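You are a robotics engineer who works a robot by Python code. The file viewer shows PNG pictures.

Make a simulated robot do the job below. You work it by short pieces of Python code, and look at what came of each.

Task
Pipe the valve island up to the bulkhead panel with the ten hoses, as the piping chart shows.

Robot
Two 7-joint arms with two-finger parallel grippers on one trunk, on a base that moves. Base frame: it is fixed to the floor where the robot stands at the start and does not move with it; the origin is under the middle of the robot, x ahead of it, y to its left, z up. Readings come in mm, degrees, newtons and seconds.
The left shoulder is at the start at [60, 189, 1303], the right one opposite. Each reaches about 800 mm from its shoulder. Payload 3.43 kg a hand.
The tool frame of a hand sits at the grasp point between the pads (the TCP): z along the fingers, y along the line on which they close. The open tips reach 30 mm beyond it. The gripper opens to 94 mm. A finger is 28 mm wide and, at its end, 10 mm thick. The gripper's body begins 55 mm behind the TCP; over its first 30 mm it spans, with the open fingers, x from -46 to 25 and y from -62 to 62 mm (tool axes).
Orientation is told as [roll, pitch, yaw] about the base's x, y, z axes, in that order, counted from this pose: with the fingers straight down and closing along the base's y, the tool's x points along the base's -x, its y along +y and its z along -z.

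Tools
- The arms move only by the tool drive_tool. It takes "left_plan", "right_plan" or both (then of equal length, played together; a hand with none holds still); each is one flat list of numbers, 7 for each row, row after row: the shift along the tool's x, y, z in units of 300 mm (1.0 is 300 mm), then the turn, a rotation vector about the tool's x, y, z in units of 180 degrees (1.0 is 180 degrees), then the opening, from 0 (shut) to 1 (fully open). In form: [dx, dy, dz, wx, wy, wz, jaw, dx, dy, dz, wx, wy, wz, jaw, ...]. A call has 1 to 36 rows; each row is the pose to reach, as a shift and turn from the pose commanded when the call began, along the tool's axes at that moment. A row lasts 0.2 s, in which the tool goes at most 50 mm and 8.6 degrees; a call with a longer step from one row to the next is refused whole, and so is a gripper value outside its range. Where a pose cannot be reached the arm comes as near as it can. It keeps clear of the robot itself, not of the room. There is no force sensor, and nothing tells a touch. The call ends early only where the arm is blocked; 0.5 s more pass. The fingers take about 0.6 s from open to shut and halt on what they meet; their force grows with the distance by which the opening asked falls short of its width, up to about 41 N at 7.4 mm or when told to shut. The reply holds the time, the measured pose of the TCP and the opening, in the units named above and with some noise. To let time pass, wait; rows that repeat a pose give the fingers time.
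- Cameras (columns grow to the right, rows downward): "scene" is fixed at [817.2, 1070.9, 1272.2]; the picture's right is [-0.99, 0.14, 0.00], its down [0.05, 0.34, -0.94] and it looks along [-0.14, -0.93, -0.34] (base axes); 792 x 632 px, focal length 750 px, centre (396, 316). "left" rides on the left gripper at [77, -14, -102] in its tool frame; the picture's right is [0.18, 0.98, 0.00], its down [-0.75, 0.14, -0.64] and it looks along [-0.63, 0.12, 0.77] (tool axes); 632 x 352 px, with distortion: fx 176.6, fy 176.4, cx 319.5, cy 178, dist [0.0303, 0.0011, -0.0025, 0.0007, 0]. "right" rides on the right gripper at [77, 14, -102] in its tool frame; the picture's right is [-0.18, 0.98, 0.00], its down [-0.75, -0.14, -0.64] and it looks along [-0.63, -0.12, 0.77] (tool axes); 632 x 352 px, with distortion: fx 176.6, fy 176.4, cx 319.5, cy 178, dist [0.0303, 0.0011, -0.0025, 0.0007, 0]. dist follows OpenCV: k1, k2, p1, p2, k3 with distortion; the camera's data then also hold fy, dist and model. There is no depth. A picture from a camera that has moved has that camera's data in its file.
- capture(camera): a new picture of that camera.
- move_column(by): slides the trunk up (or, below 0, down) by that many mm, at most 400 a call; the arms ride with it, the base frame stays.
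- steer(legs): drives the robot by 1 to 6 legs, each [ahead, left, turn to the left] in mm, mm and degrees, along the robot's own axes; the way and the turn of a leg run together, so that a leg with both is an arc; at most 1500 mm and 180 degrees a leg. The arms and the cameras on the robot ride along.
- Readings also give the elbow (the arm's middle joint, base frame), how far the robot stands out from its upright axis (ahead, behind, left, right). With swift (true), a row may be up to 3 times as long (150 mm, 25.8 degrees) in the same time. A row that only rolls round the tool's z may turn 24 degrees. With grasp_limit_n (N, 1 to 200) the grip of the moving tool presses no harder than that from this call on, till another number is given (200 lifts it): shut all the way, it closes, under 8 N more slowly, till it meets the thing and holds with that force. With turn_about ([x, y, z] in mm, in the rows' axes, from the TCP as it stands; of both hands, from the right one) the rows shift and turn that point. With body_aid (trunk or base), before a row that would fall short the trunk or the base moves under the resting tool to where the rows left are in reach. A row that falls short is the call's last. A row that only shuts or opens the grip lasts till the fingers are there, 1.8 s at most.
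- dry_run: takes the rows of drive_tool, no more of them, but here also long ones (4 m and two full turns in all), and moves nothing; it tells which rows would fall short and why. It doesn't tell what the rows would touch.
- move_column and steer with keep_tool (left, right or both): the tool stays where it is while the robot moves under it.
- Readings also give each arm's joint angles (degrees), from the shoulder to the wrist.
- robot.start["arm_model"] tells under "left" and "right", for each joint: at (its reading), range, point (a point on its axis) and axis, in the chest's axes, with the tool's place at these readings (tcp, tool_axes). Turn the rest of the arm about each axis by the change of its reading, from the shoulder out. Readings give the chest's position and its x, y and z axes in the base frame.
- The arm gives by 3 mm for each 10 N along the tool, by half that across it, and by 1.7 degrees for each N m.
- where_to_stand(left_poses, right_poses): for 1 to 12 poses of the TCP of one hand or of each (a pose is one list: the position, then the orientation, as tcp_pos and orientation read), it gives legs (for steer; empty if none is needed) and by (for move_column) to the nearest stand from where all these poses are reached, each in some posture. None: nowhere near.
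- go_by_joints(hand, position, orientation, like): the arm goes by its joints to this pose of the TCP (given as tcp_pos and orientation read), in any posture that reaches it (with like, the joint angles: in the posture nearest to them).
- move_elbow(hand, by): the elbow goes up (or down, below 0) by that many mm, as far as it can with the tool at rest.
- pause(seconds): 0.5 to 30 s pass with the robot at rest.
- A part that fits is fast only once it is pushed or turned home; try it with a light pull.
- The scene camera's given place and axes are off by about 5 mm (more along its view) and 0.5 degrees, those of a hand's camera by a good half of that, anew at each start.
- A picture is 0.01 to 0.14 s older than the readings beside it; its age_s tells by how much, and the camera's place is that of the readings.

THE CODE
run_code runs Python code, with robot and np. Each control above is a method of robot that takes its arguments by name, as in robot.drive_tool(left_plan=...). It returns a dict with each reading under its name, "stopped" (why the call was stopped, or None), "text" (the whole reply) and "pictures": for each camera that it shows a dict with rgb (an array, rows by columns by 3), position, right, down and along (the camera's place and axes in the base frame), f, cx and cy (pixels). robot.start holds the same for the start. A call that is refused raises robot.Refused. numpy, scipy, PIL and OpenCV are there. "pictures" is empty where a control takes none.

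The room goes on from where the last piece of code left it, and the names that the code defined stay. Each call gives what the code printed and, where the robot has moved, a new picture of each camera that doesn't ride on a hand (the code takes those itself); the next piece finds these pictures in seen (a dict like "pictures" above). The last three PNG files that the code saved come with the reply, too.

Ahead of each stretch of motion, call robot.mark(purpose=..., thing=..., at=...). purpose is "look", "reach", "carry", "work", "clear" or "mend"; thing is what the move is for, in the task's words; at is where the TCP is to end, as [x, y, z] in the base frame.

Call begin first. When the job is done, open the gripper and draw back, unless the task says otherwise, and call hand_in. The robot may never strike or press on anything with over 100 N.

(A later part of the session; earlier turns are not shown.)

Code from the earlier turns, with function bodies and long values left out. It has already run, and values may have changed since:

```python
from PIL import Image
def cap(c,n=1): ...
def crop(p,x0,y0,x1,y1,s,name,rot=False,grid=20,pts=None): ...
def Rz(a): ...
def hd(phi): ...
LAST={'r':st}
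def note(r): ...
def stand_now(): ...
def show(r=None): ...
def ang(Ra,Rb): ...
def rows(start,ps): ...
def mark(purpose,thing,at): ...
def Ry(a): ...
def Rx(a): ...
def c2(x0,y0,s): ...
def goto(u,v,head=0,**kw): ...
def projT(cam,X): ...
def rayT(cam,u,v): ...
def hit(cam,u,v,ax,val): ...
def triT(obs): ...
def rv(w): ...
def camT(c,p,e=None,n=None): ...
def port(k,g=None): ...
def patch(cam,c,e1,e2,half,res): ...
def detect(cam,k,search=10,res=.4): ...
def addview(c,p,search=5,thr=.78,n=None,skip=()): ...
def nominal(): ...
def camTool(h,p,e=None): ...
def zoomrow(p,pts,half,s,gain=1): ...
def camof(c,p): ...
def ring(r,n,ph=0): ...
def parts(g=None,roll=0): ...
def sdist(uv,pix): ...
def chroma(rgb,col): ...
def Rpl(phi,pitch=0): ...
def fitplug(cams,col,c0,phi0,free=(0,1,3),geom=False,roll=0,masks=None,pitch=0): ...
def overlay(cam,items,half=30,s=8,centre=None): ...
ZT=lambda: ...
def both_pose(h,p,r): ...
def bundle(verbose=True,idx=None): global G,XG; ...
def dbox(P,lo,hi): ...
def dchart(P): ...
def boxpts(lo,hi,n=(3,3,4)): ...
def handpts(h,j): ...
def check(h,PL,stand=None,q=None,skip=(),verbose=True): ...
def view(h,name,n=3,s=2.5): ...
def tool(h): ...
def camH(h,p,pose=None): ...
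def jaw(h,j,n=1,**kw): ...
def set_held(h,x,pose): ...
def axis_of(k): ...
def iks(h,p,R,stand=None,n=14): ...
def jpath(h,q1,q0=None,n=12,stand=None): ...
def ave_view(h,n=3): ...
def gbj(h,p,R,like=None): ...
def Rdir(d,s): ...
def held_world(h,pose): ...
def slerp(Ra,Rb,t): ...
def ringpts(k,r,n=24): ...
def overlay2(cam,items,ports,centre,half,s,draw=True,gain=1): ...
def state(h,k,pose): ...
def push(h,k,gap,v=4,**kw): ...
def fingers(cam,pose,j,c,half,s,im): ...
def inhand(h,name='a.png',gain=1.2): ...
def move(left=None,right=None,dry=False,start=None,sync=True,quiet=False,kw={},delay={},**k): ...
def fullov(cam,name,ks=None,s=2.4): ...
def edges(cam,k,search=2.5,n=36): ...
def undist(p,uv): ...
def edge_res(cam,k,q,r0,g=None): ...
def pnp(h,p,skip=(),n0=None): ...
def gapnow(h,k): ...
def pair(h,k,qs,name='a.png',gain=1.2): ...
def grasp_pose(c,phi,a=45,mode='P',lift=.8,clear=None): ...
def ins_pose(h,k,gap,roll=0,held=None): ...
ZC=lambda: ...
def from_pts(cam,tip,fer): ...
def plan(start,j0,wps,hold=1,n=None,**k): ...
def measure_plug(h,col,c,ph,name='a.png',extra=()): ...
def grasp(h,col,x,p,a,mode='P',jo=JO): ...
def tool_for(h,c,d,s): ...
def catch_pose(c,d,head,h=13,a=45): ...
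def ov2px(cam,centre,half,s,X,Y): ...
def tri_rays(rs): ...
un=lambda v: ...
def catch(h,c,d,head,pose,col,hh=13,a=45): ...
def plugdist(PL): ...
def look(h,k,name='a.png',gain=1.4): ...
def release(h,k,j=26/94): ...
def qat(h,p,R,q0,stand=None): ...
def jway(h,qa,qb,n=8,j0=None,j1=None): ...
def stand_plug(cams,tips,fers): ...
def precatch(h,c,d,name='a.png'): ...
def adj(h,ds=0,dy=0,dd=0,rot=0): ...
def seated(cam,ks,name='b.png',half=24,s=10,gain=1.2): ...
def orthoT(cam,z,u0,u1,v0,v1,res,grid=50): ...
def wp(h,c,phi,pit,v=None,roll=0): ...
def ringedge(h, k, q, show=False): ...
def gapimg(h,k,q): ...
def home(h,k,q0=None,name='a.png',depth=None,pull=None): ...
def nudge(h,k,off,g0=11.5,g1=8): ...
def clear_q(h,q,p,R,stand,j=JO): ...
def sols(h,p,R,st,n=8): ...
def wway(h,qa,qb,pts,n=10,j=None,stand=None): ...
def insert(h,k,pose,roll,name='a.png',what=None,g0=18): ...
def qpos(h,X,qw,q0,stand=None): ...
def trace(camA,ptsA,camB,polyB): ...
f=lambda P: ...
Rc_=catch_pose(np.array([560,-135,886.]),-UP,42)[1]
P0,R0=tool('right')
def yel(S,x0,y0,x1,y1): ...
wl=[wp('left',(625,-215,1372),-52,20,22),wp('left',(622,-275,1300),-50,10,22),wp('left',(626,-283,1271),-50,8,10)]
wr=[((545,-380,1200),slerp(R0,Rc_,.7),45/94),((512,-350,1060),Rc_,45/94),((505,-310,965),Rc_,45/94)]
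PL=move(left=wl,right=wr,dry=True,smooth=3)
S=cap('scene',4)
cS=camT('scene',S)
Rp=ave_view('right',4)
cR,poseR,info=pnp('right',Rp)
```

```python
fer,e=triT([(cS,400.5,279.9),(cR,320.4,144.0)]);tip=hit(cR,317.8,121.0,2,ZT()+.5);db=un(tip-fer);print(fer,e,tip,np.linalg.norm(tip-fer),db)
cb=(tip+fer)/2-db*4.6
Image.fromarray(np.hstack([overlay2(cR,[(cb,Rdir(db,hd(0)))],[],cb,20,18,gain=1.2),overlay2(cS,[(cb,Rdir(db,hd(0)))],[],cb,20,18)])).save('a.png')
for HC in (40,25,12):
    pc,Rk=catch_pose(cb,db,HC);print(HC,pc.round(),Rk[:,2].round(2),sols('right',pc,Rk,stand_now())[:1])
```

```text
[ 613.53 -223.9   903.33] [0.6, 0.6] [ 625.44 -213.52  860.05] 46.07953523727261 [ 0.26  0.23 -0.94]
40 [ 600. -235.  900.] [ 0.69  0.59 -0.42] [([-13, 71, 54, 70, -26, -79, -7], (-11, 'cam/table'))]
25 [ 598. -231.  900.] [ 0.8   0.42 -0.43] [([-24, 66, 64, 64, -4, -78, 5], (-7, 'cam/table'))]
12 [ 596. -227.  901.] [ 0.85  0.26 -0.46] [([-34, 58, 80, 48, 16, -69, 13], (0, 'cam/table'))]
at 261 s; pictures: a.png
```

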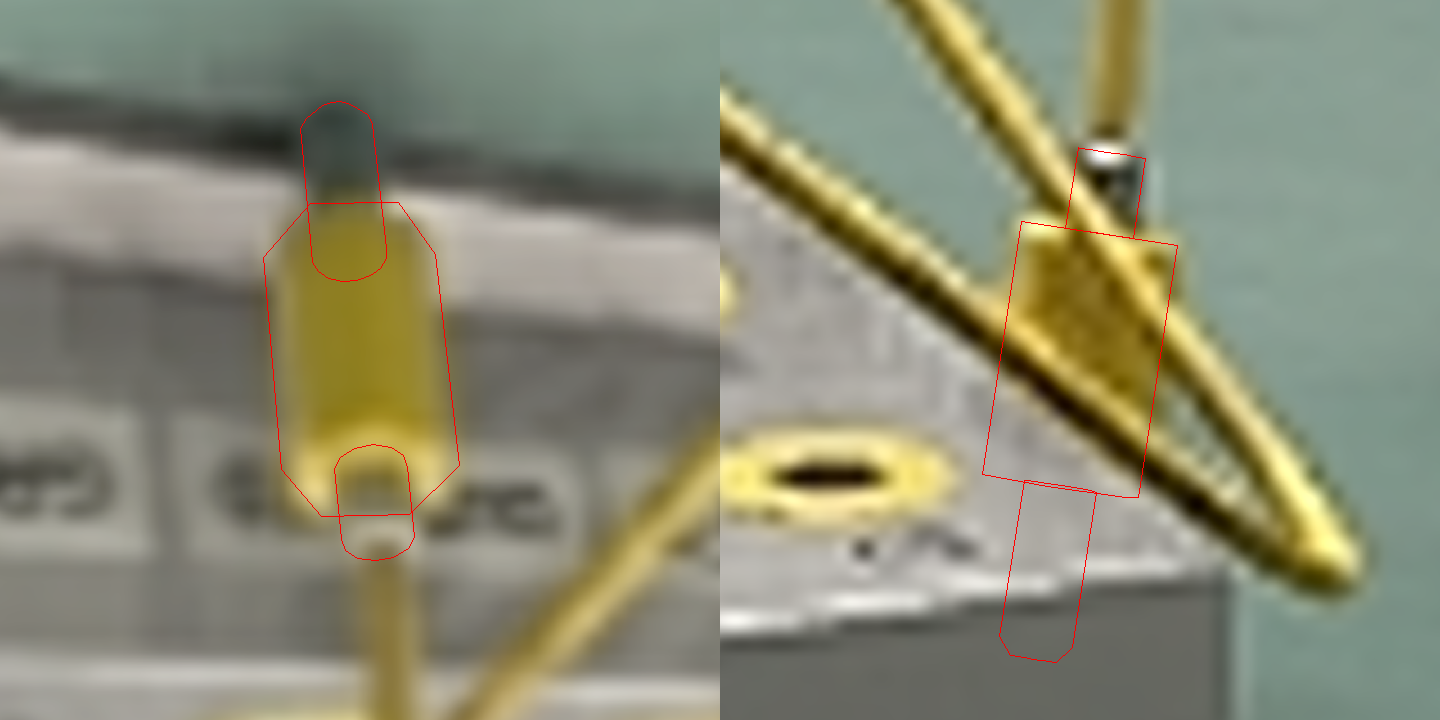

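```python
wl=[wp('left',(618,-286,1277),-50,8,4),wp('left',(603,-290,1276),-50,8,5)]
mark('mend','yellow hose',wl[-1][0]);move(left=wl,smooth=2,hold=4)
for i in range(6): S=cap('scene');print(yel(S,405,272,440,286),end=' ')
S=cap('scene',4);cS=camT('scene',S);Rp=ave_view('right',4);cR,poseR,info=pnp('right',Rp)
crop(S,395,265,445,315,18,'a.png',grid=5);crop(Rp,300,100,370,155,16,'b.png',grid=5)
```

```text
left t 263.4 rows 12 err [0.4  0.45 1.57] ang 0.36 w 11.7 q [-29  -4  25 114  75  14  90]
None None None None None None
at 264 s; pictures: scene, a.png, b.png
```

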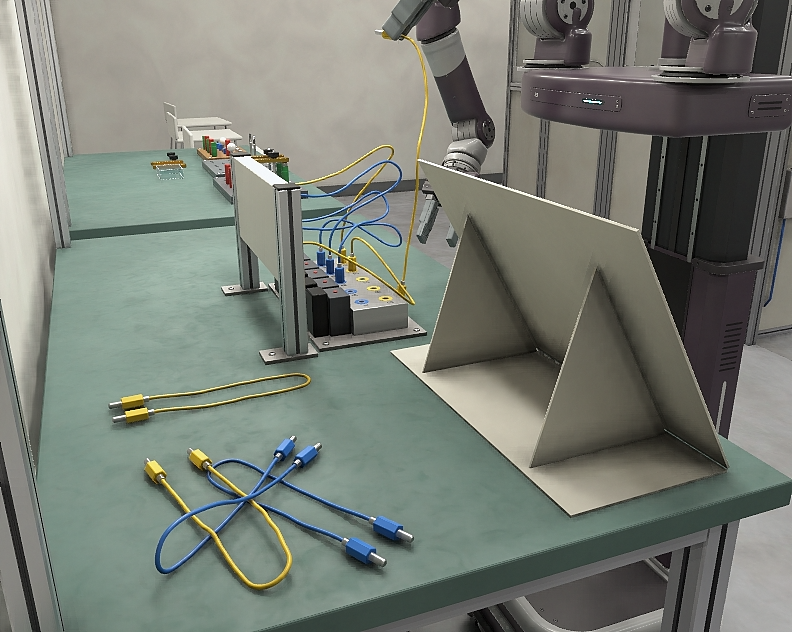

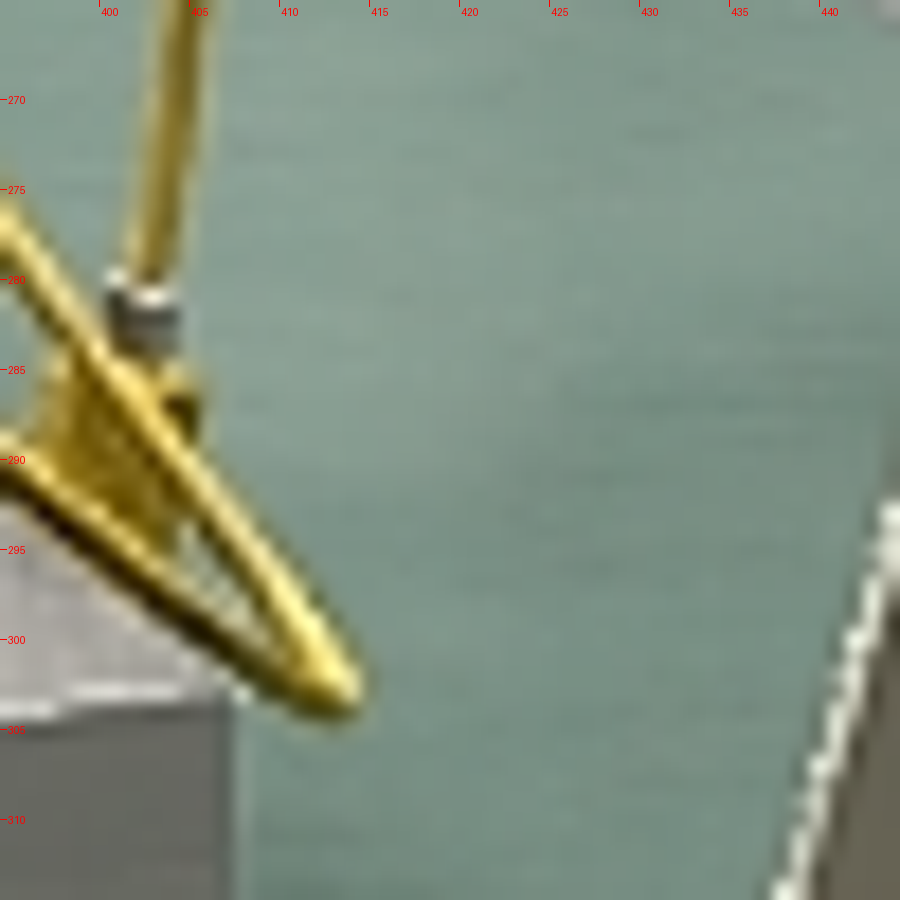

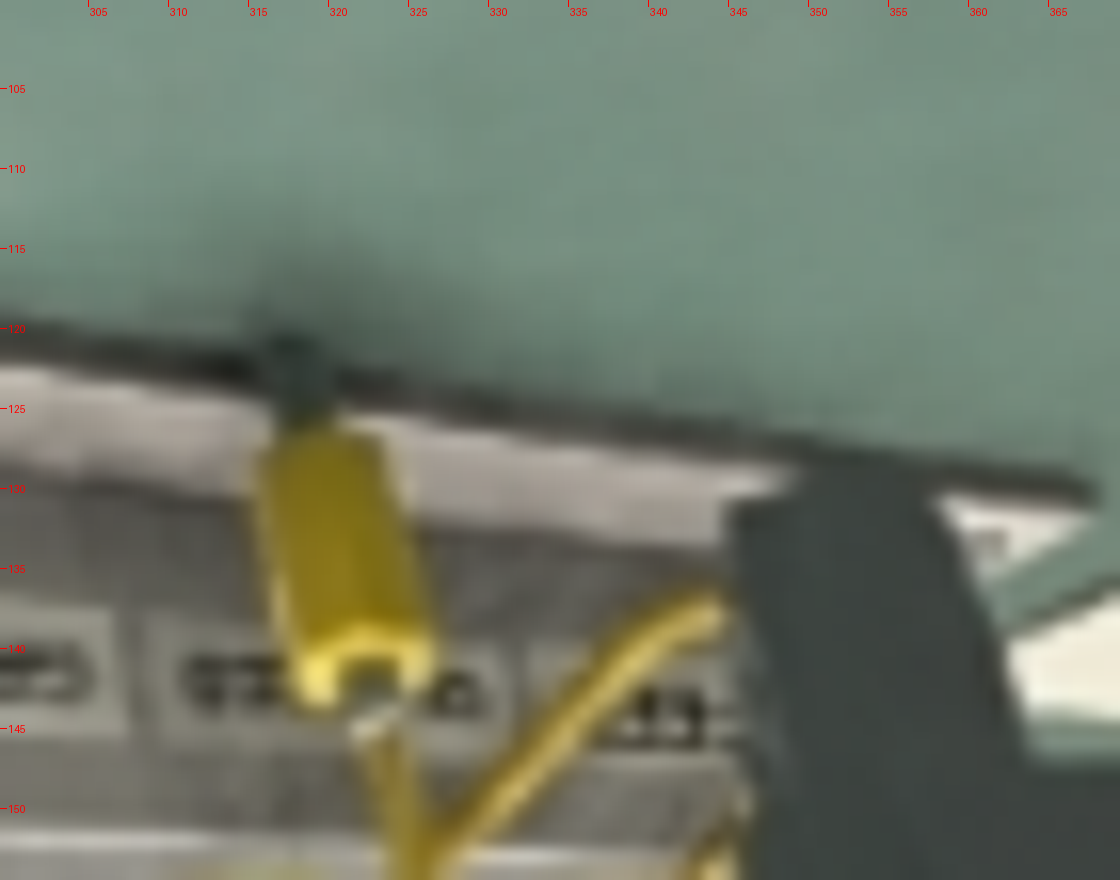

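```python
wl=[wp('left',(612,-288,1290),-50,8,1.6)]
mark('mend','yellow hose',wl[-1][0]);move(left=wl,smooth=1,hold=2)
for i in range(6): S=cap('scene');print(yel(S,416,262,446,300),end=' ')
S=cap('scene',4);cS=camT('scene',S);Rp=ave_view('right',4);cR,poseR,info=pnp('right',Rp)
crop(S,395,255,450,315,16,'a.png',grid=5);crop(Rp,300,95,380,165,14,'b.png',grid=5)
```

```text
left t 267.1 rows 13 err [-1.43 -0.57 -1.04] ang 0.34 w 11.7 q [-28  -1  19 115  69  16  96]
None None None None None None
at 267 s; pictures: scene, a.png, b.png
```

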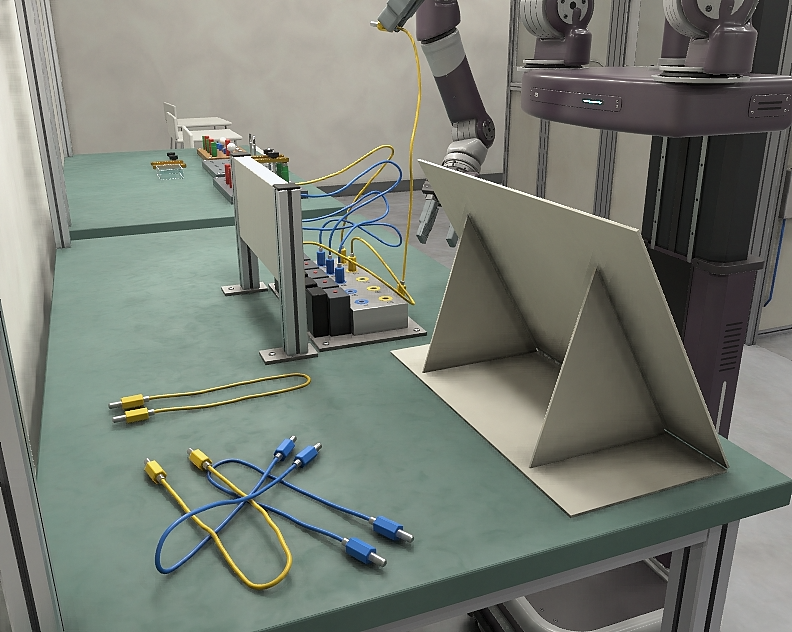

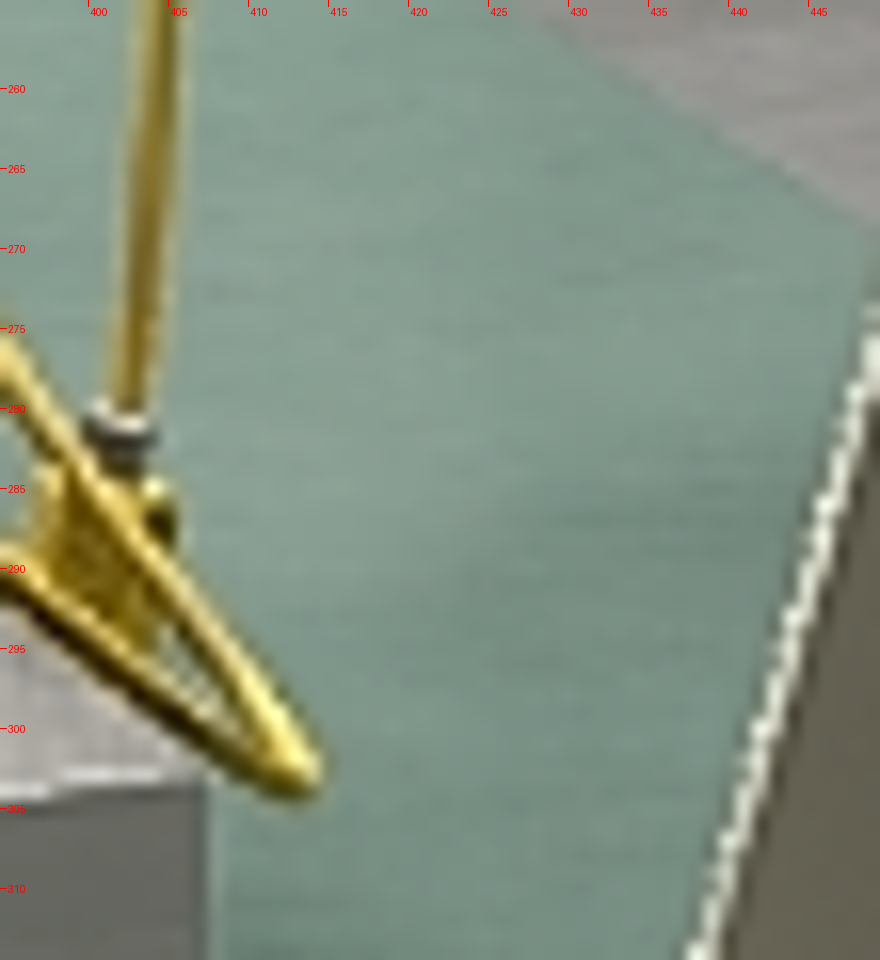

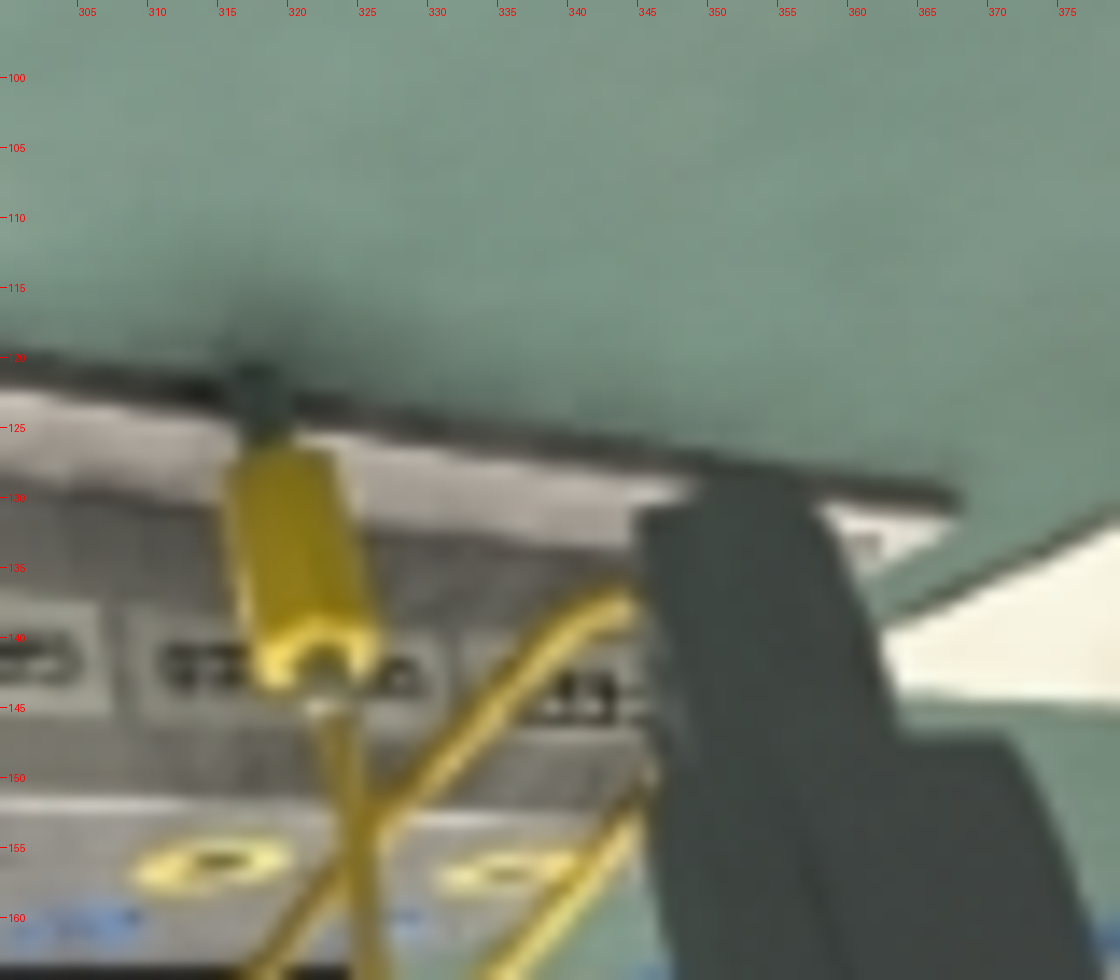

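```python
print([hit(cS,325,337,1,v).round() for v in (20,40,60)],[hit(cS,418,252,1,v).round() for v in (-120,-142,-180)])
crop(S,350,10,460,320,4.2,'a.png');Lp=ave_view('left');Image.fromarray(Lp['rgb']).resize((1264,704),Image.BICUBIC).save('b.png')
c,Rw=held_world('left',tool('left'));print(c,Rw[:,0],c-18.8*Rw[:,0])
fer,e=triT([(cS,402.0,280.5),(cR,322.9,144.3)]);print(fer,e)
```

```text
[array([811.,  20., 926.]), array([817.,  40., 934.]), array([823.,  60., 942.])] [array([ 628., -120.,  979.]), array([ 618., -142.,  972.]), array([ 602., -180.,  961.])]
[ 610.5  -288.59 1288.93] [ 0.64 -0.76  0.14] [ 598.49 -274.36 1286.33]
[ 612.83 -219.36  903.67] [0.5, 0.5]
at 267 s; pictures: a.png, b.png
```

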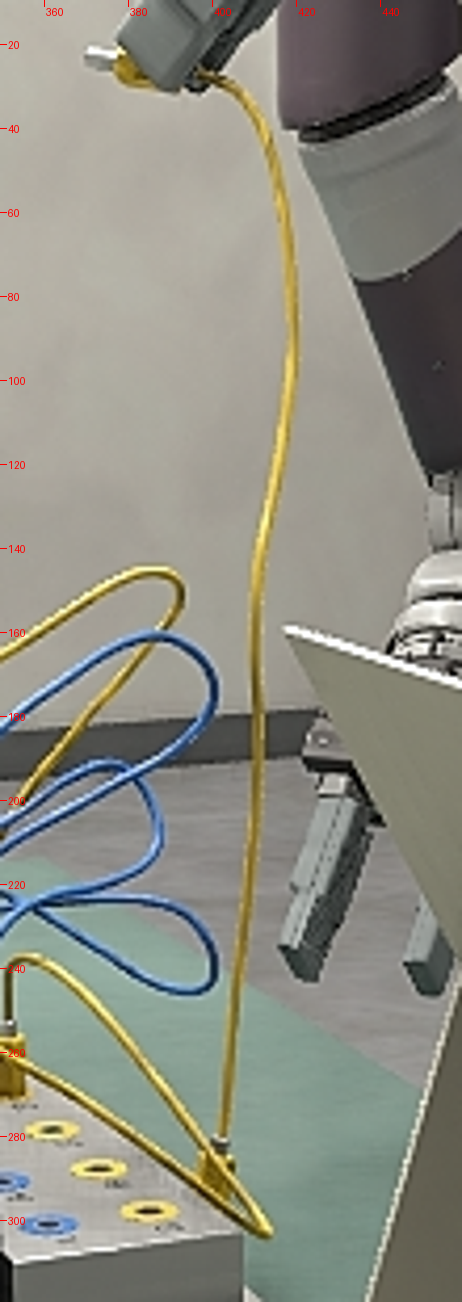

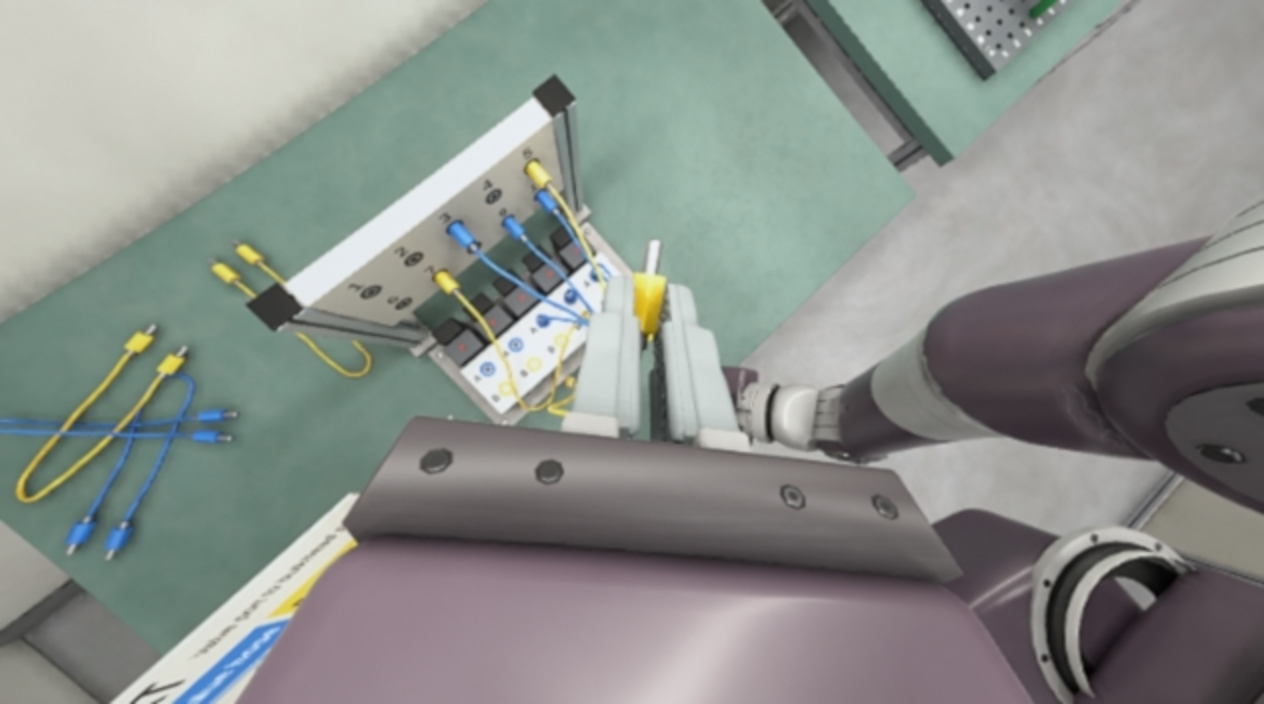

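```python
wl=[wp('left',(606,-286,1303),-50,8,1.6)]
mark('mend','yellow hose',wl[-1][0]);move(left=wl,smooth=1,hold=2)
S=cap('scene',2);cS=camT('scene',S);Rp=ave_view('right',2);cR,poseR,info=pnp('right',Rp)
crop(S,395,255,450,315,16,'a.png',grid=5);crop(Rp,300,95,380,165,14,'b.png',grid=5)
```

```text
left t 269.7 rows 13 err [ 0.14  0.61 -1.52] ang 0.41 w 11.7 q [-29  -1  14 118  63  16 102]
at 271 s; pictures: scene, a.png, b.png
```

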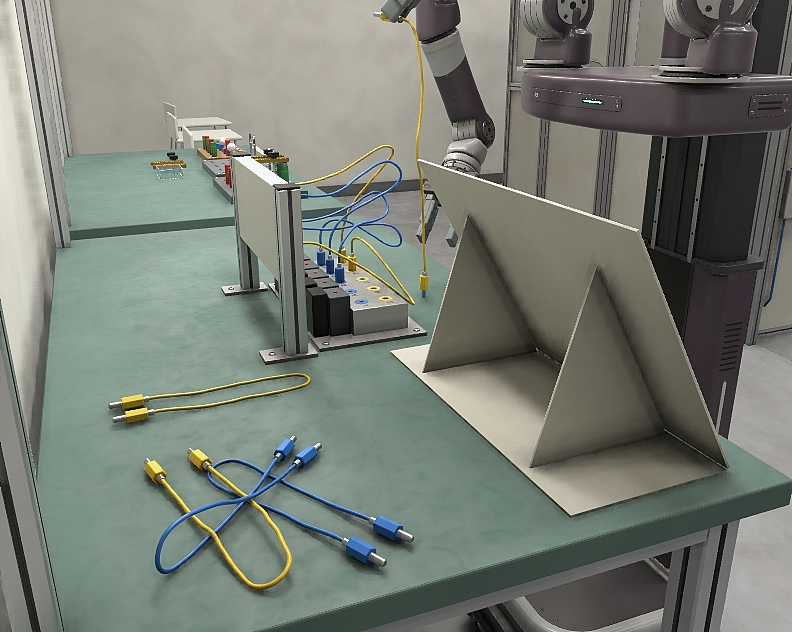

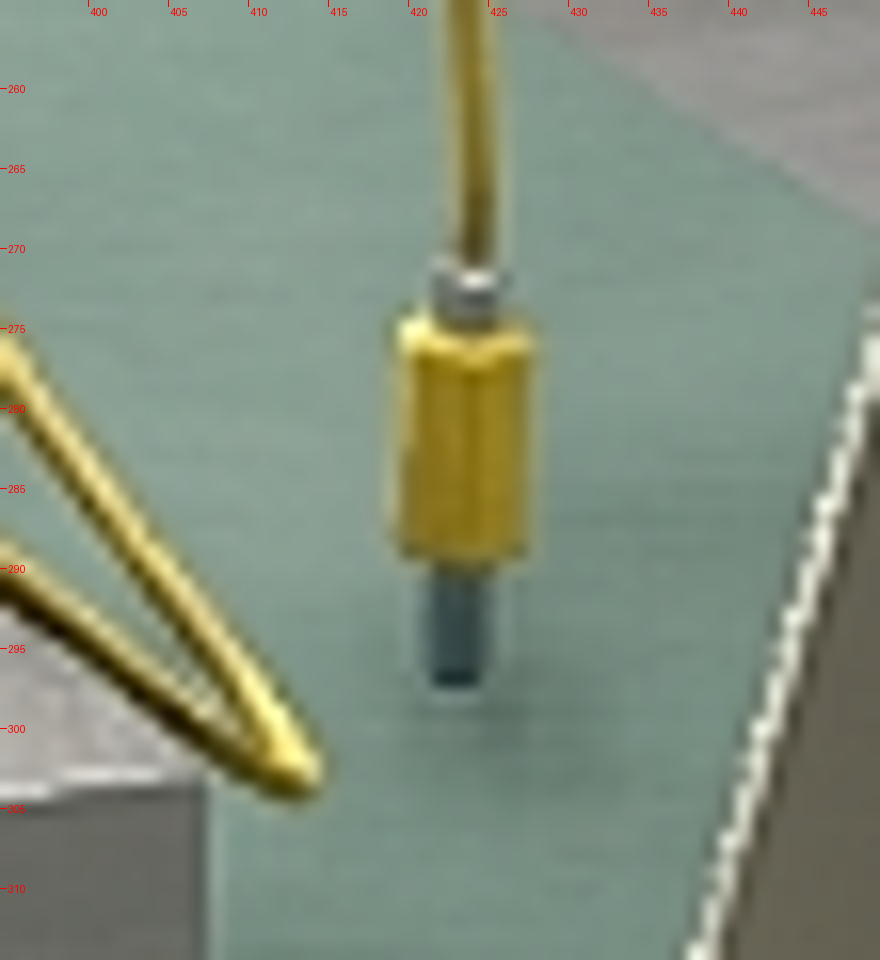

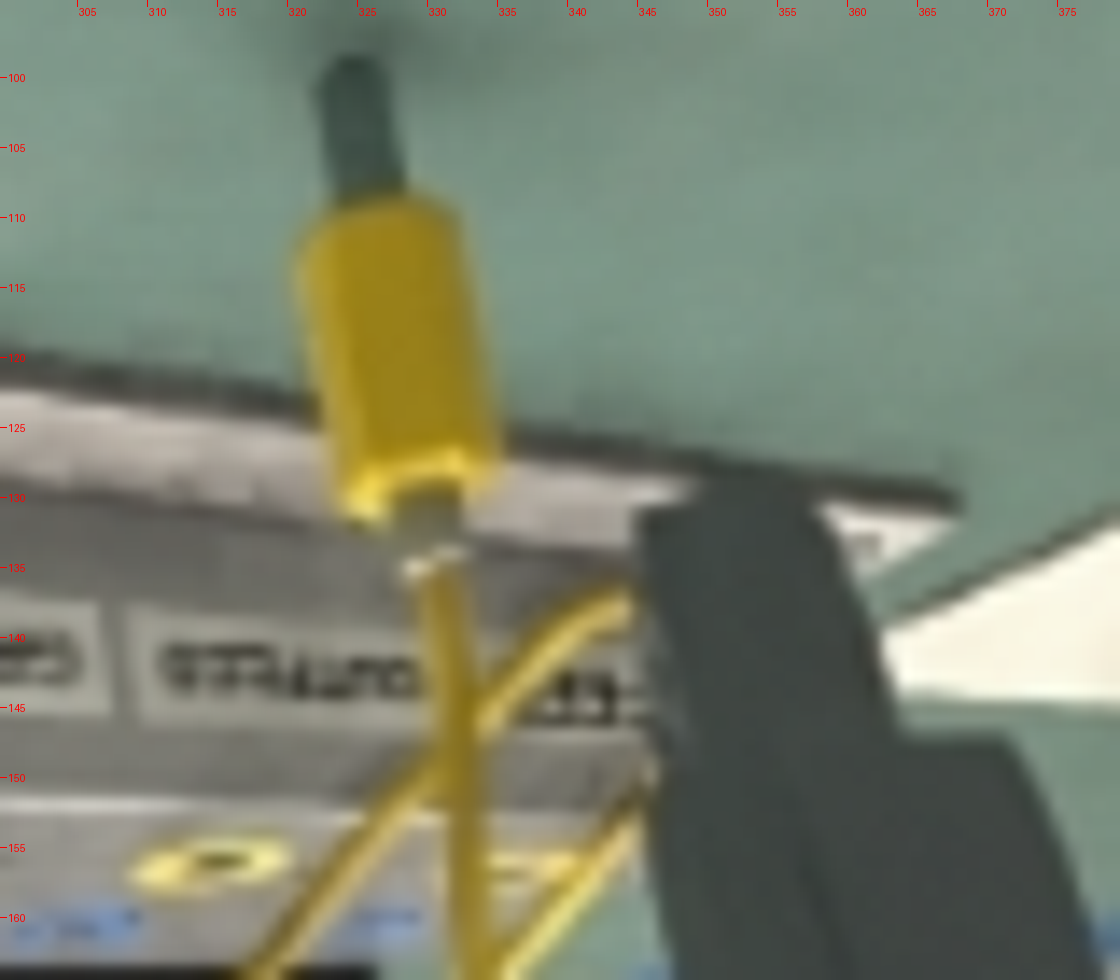

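```python
S=cap('scene',4);cS=camT('scene',S);Rp=ave_view('right',4);cR,poseR,info=pnp('right',Rp)
cb,db=stand_plug([cS,cR],[(422.9,297.2),(324.6,100.0)],[(423.8,271.6),(330.4,134.4)])
Image.fromarray(np.hstack([overlay2(cR,[(cb,Rdir(db,hd(0)))],[],cb,24,15,gain=1.2),overlay2(cS,[(cb,Rdir(db,hd(0)))],[],cb,20,18)])).save('b.png')
HC=36;pc,Rk=catch_pose(cb,db,HC)
wr=[(pc-42*hd(HC)+[0,0,10],Rk,45/94)]
PL=move(right=wr+[(pc,Rk,.3)],dry=True);check('right',PL['right']);print(wr[0][0])
```

```text
tip [ 566.52 -242.28  862.34] [0.2, 0.2] fer [ 565.39 -241.66  907.21] [0.1, 0.1] len 44.9 d [ 0.03 -0.01 -1.  ]
6 rows: every row is in reach
right ik worst 0.1 end q [-20  49  69  78 -12 -61  -7] near: [(('fing', 'table'), 20, 4)]
[ 517.18 -276.56  921.03]
at 271 s; pictures: scene, b.png
```

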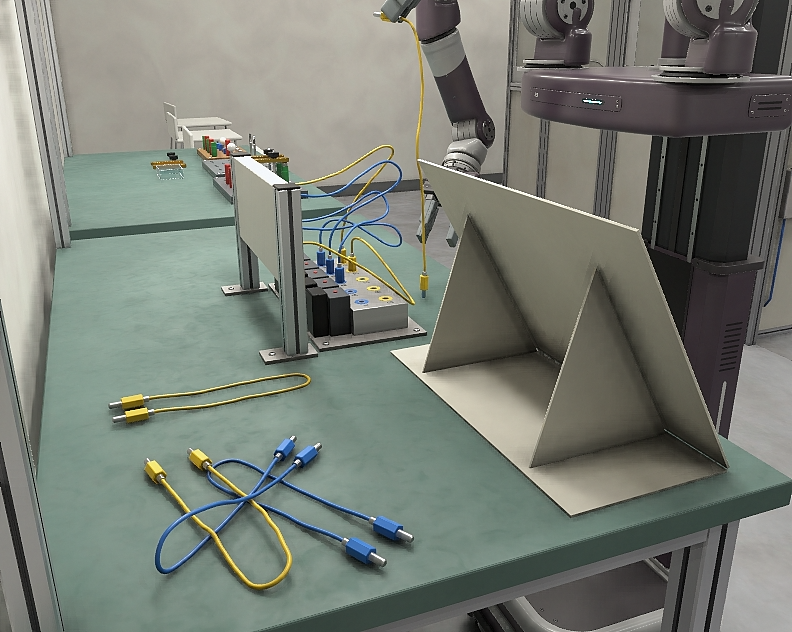

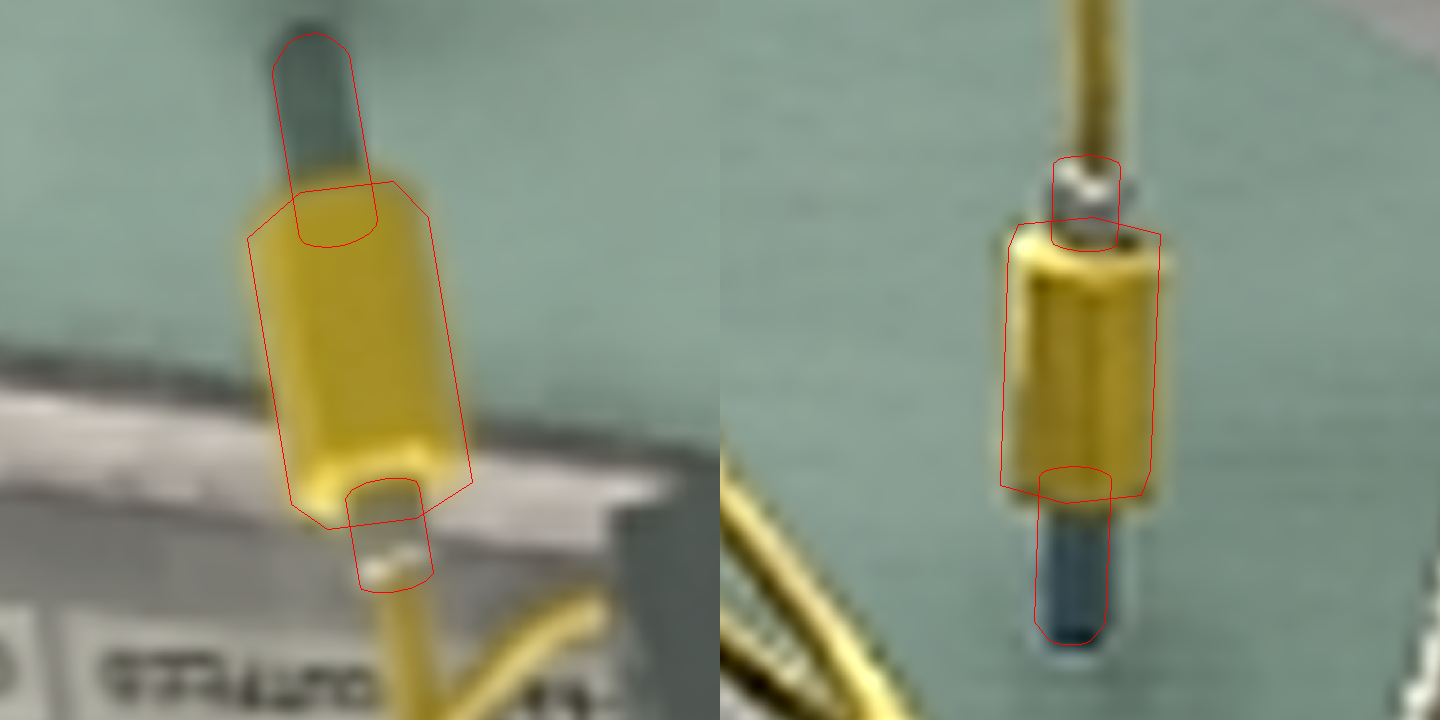

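```python
cb=cb+db*.8
mark('reach','free plug of the yellow hose',pc);move(right=wr,hold=2)
p,cam,pose,cS=precatch('right',cb,db)
```

```text
right t 272.6 rows 6 err [-0.85  1.05  1.04] ang 0.25 w 44.9 q [-14  45  75  84 -16 -68 -11]
(0.0, array([0., 0., 0., 0., 0., 0., 0., 0.]))
at 273 s; pictures: scene, a.png
```

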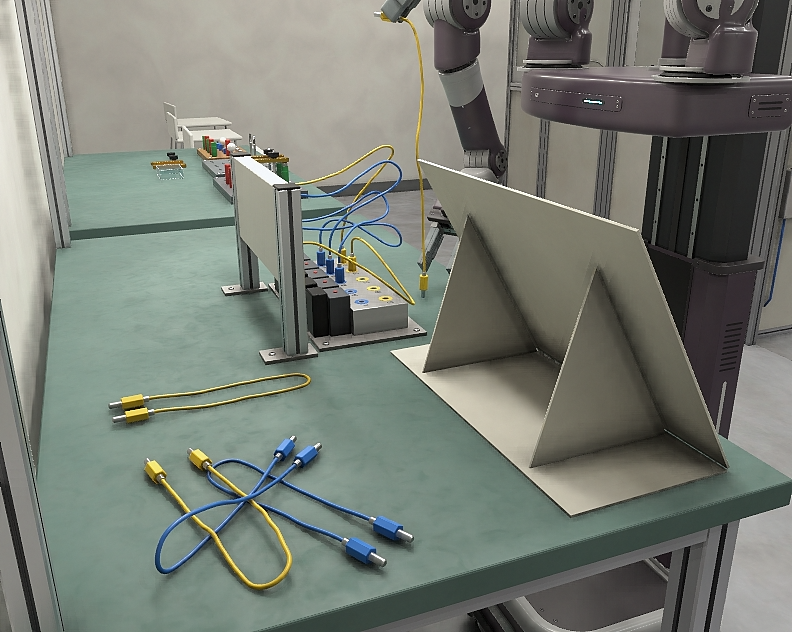

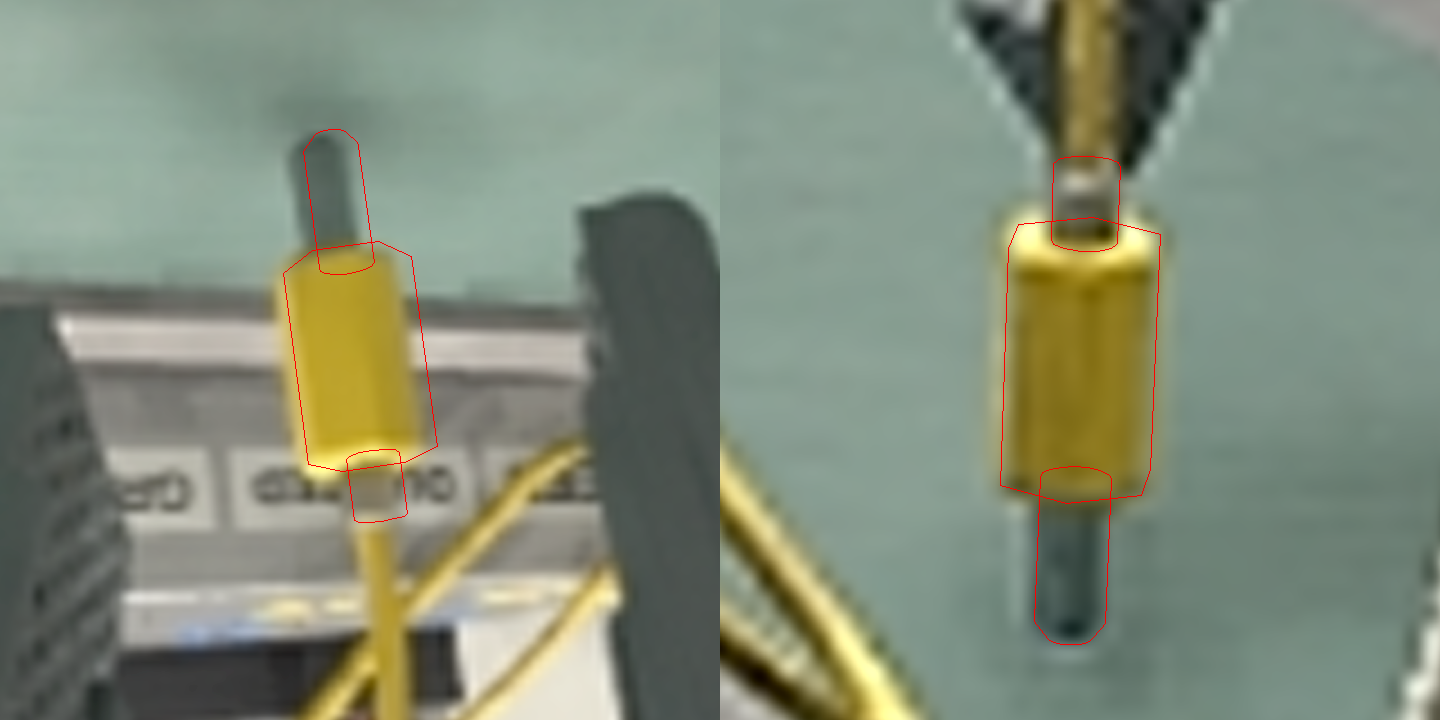

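```python
cb=cb+1.0*hd(HC-90)
catch('right',cb,db,HC,pose,'yellow')
RL=15;Ph,Rh=ins_pose('right','B3',26,RL);P0,R0=tool('right')
wr=[(P0+[0,12,45],slerp(R0,Rh,.3),0),((585,-218,1005),slerp(R0,Rh,.8),0),((645,-232,1012),Rh,0),(Ph+[5,2,30],Rh,0,25),(Ph+[2,0,8],Rh,0,15),(Ph,Rh,0,8)]
q0=np.array(LAST['r']['left_joint angles']);w2=wp('left',(705,-215,1262),0,5,roll=5);q2=qat('left',w2[0],w2[1],[-20,5,20,105,105,-20,90]);print(q2.round())
Pl=tool('left')[0];wl=wway('left',q0,q2,[Pl,(625,-225,1318),w2[0]],8,0.)
PL=move(left=wl,right=wr,dry=True,hold=2);qs=check('left',PL['left']);print(qs[::3].round());check('right',PL['right']);print(plugdist(PL))
```

```text
right t 274.2 rows 5 err [ 0.35  0.85 -0.67] ang 0.3 w 28.1 q [-19  49  69  78 -13 -61  -7]
right width 13.2 None
[ 2.64 -0.17 26.99] [ 0.71 -0.    0.71]
[-34.  15.  15. 103. 119. -28.  83.]
15 rows: every row is in reach
left ik worst 0.2 end q [-34  27  -9 116 116 -28  86] near: []
[[-28.  -1.  15. 118.  64.  15. 100.]
 [-28.  -3.  17. 119.  70.   6. 104.]
 [-30.  11.  -2. 128.  82.  -8. 103.]
 [-33.  22.  -8. 122. 107. -21.  90.]
 [-34.  27.  -9. 116. 116. -28.  86.]]
right ik worst 0.3 end q [-36  48  50  76  55 -41  -7] near: [(('fing', 'table'), 23, 0)]
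[412, 397, 377, 359, 342, 325, 308, 299, 302, 311, 318, 322, 323, 323, 323]
at 275 s; pictures: scene, a.png
```

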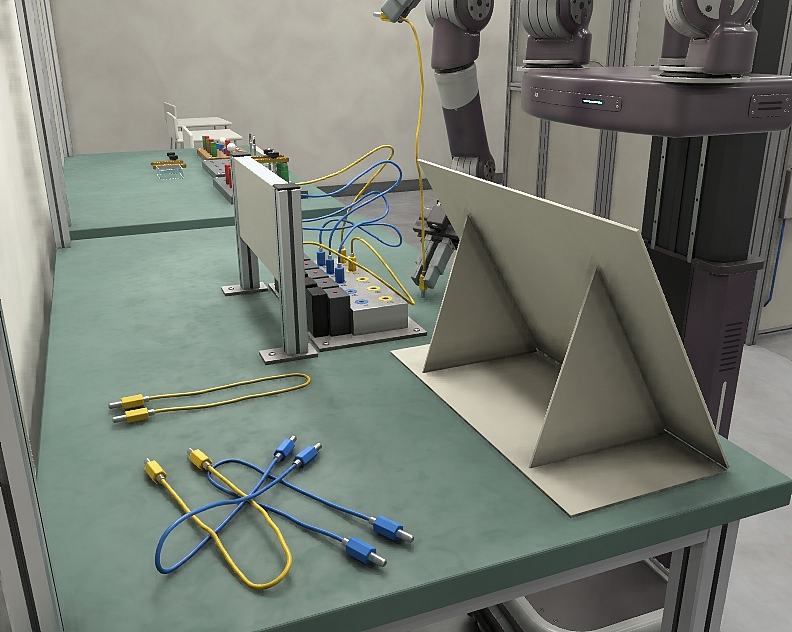

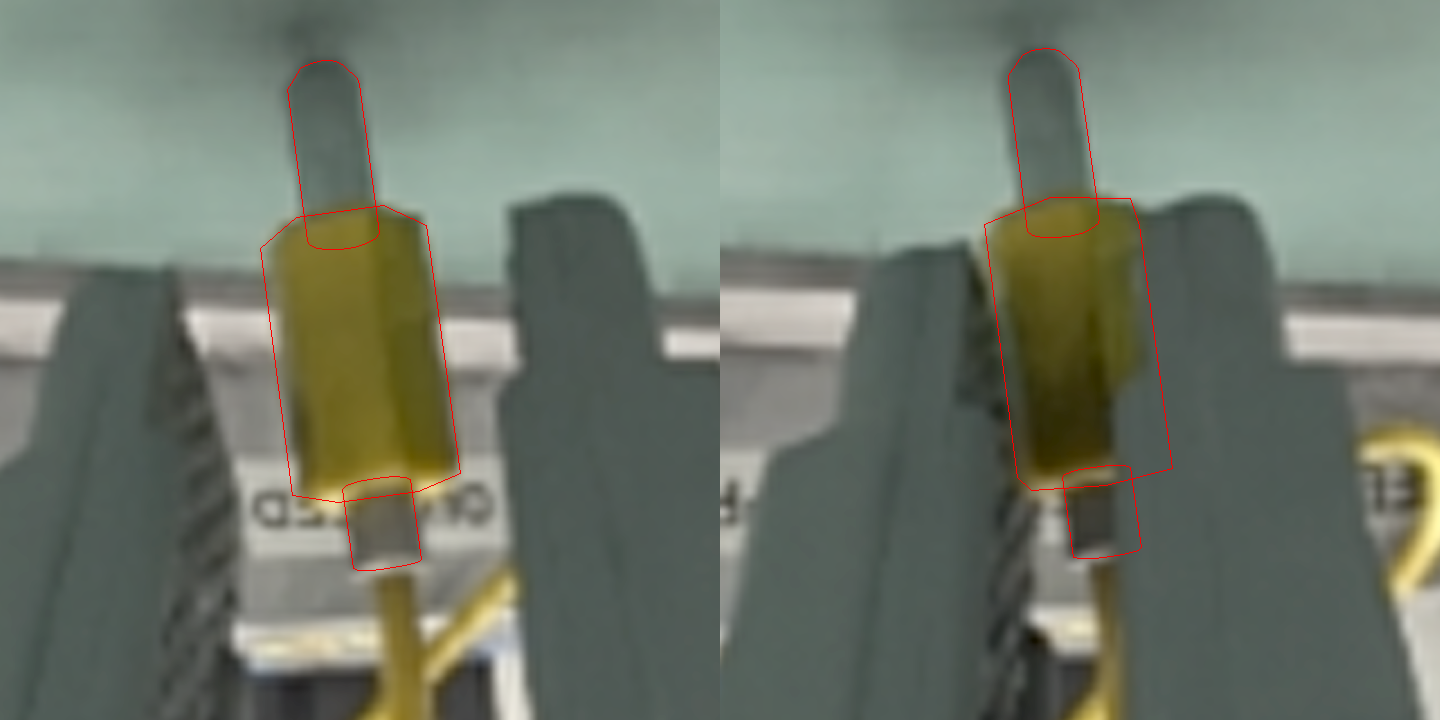

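```python
mark('carry','yellow hose to GRIPPER port B',Ph);move(left=wl,right=wr,hold=2)
p,cam,pose=look('right','B3');_=inhand('left','b.png')
```

```text
left t 277.9 rows 15 err [-1.38  0.06  0.61] ang 0.23 w 11.7 q [-34  27  -9 116 117 -28  86]
right t 277.9 rows 15 err [ 1.91 -0.24 -0.54] ang 0.38 w 13.2 q [-35  48  50  77  54 -41  -6]
pnp ({'A1': 22, 'A2': 34, 'B1': 29, 'B2': 33, 'B3': 20, 'P6': 36, 'P8': 16}, 0.16, array([-1.38,  0.47, -0.16,  0.  ,  0.01, -0.02,  0.01, -0.22]))
{'gap': 25.22, 'tipoff': array([0.43, 0.51, 0.  ]), 'tilt': 0.36}
({}, 0.0, array([0., 0., 0., 0., 0., 0., 0., 0.]))
at 278 s; pictures: scene, a.png, b.png
```

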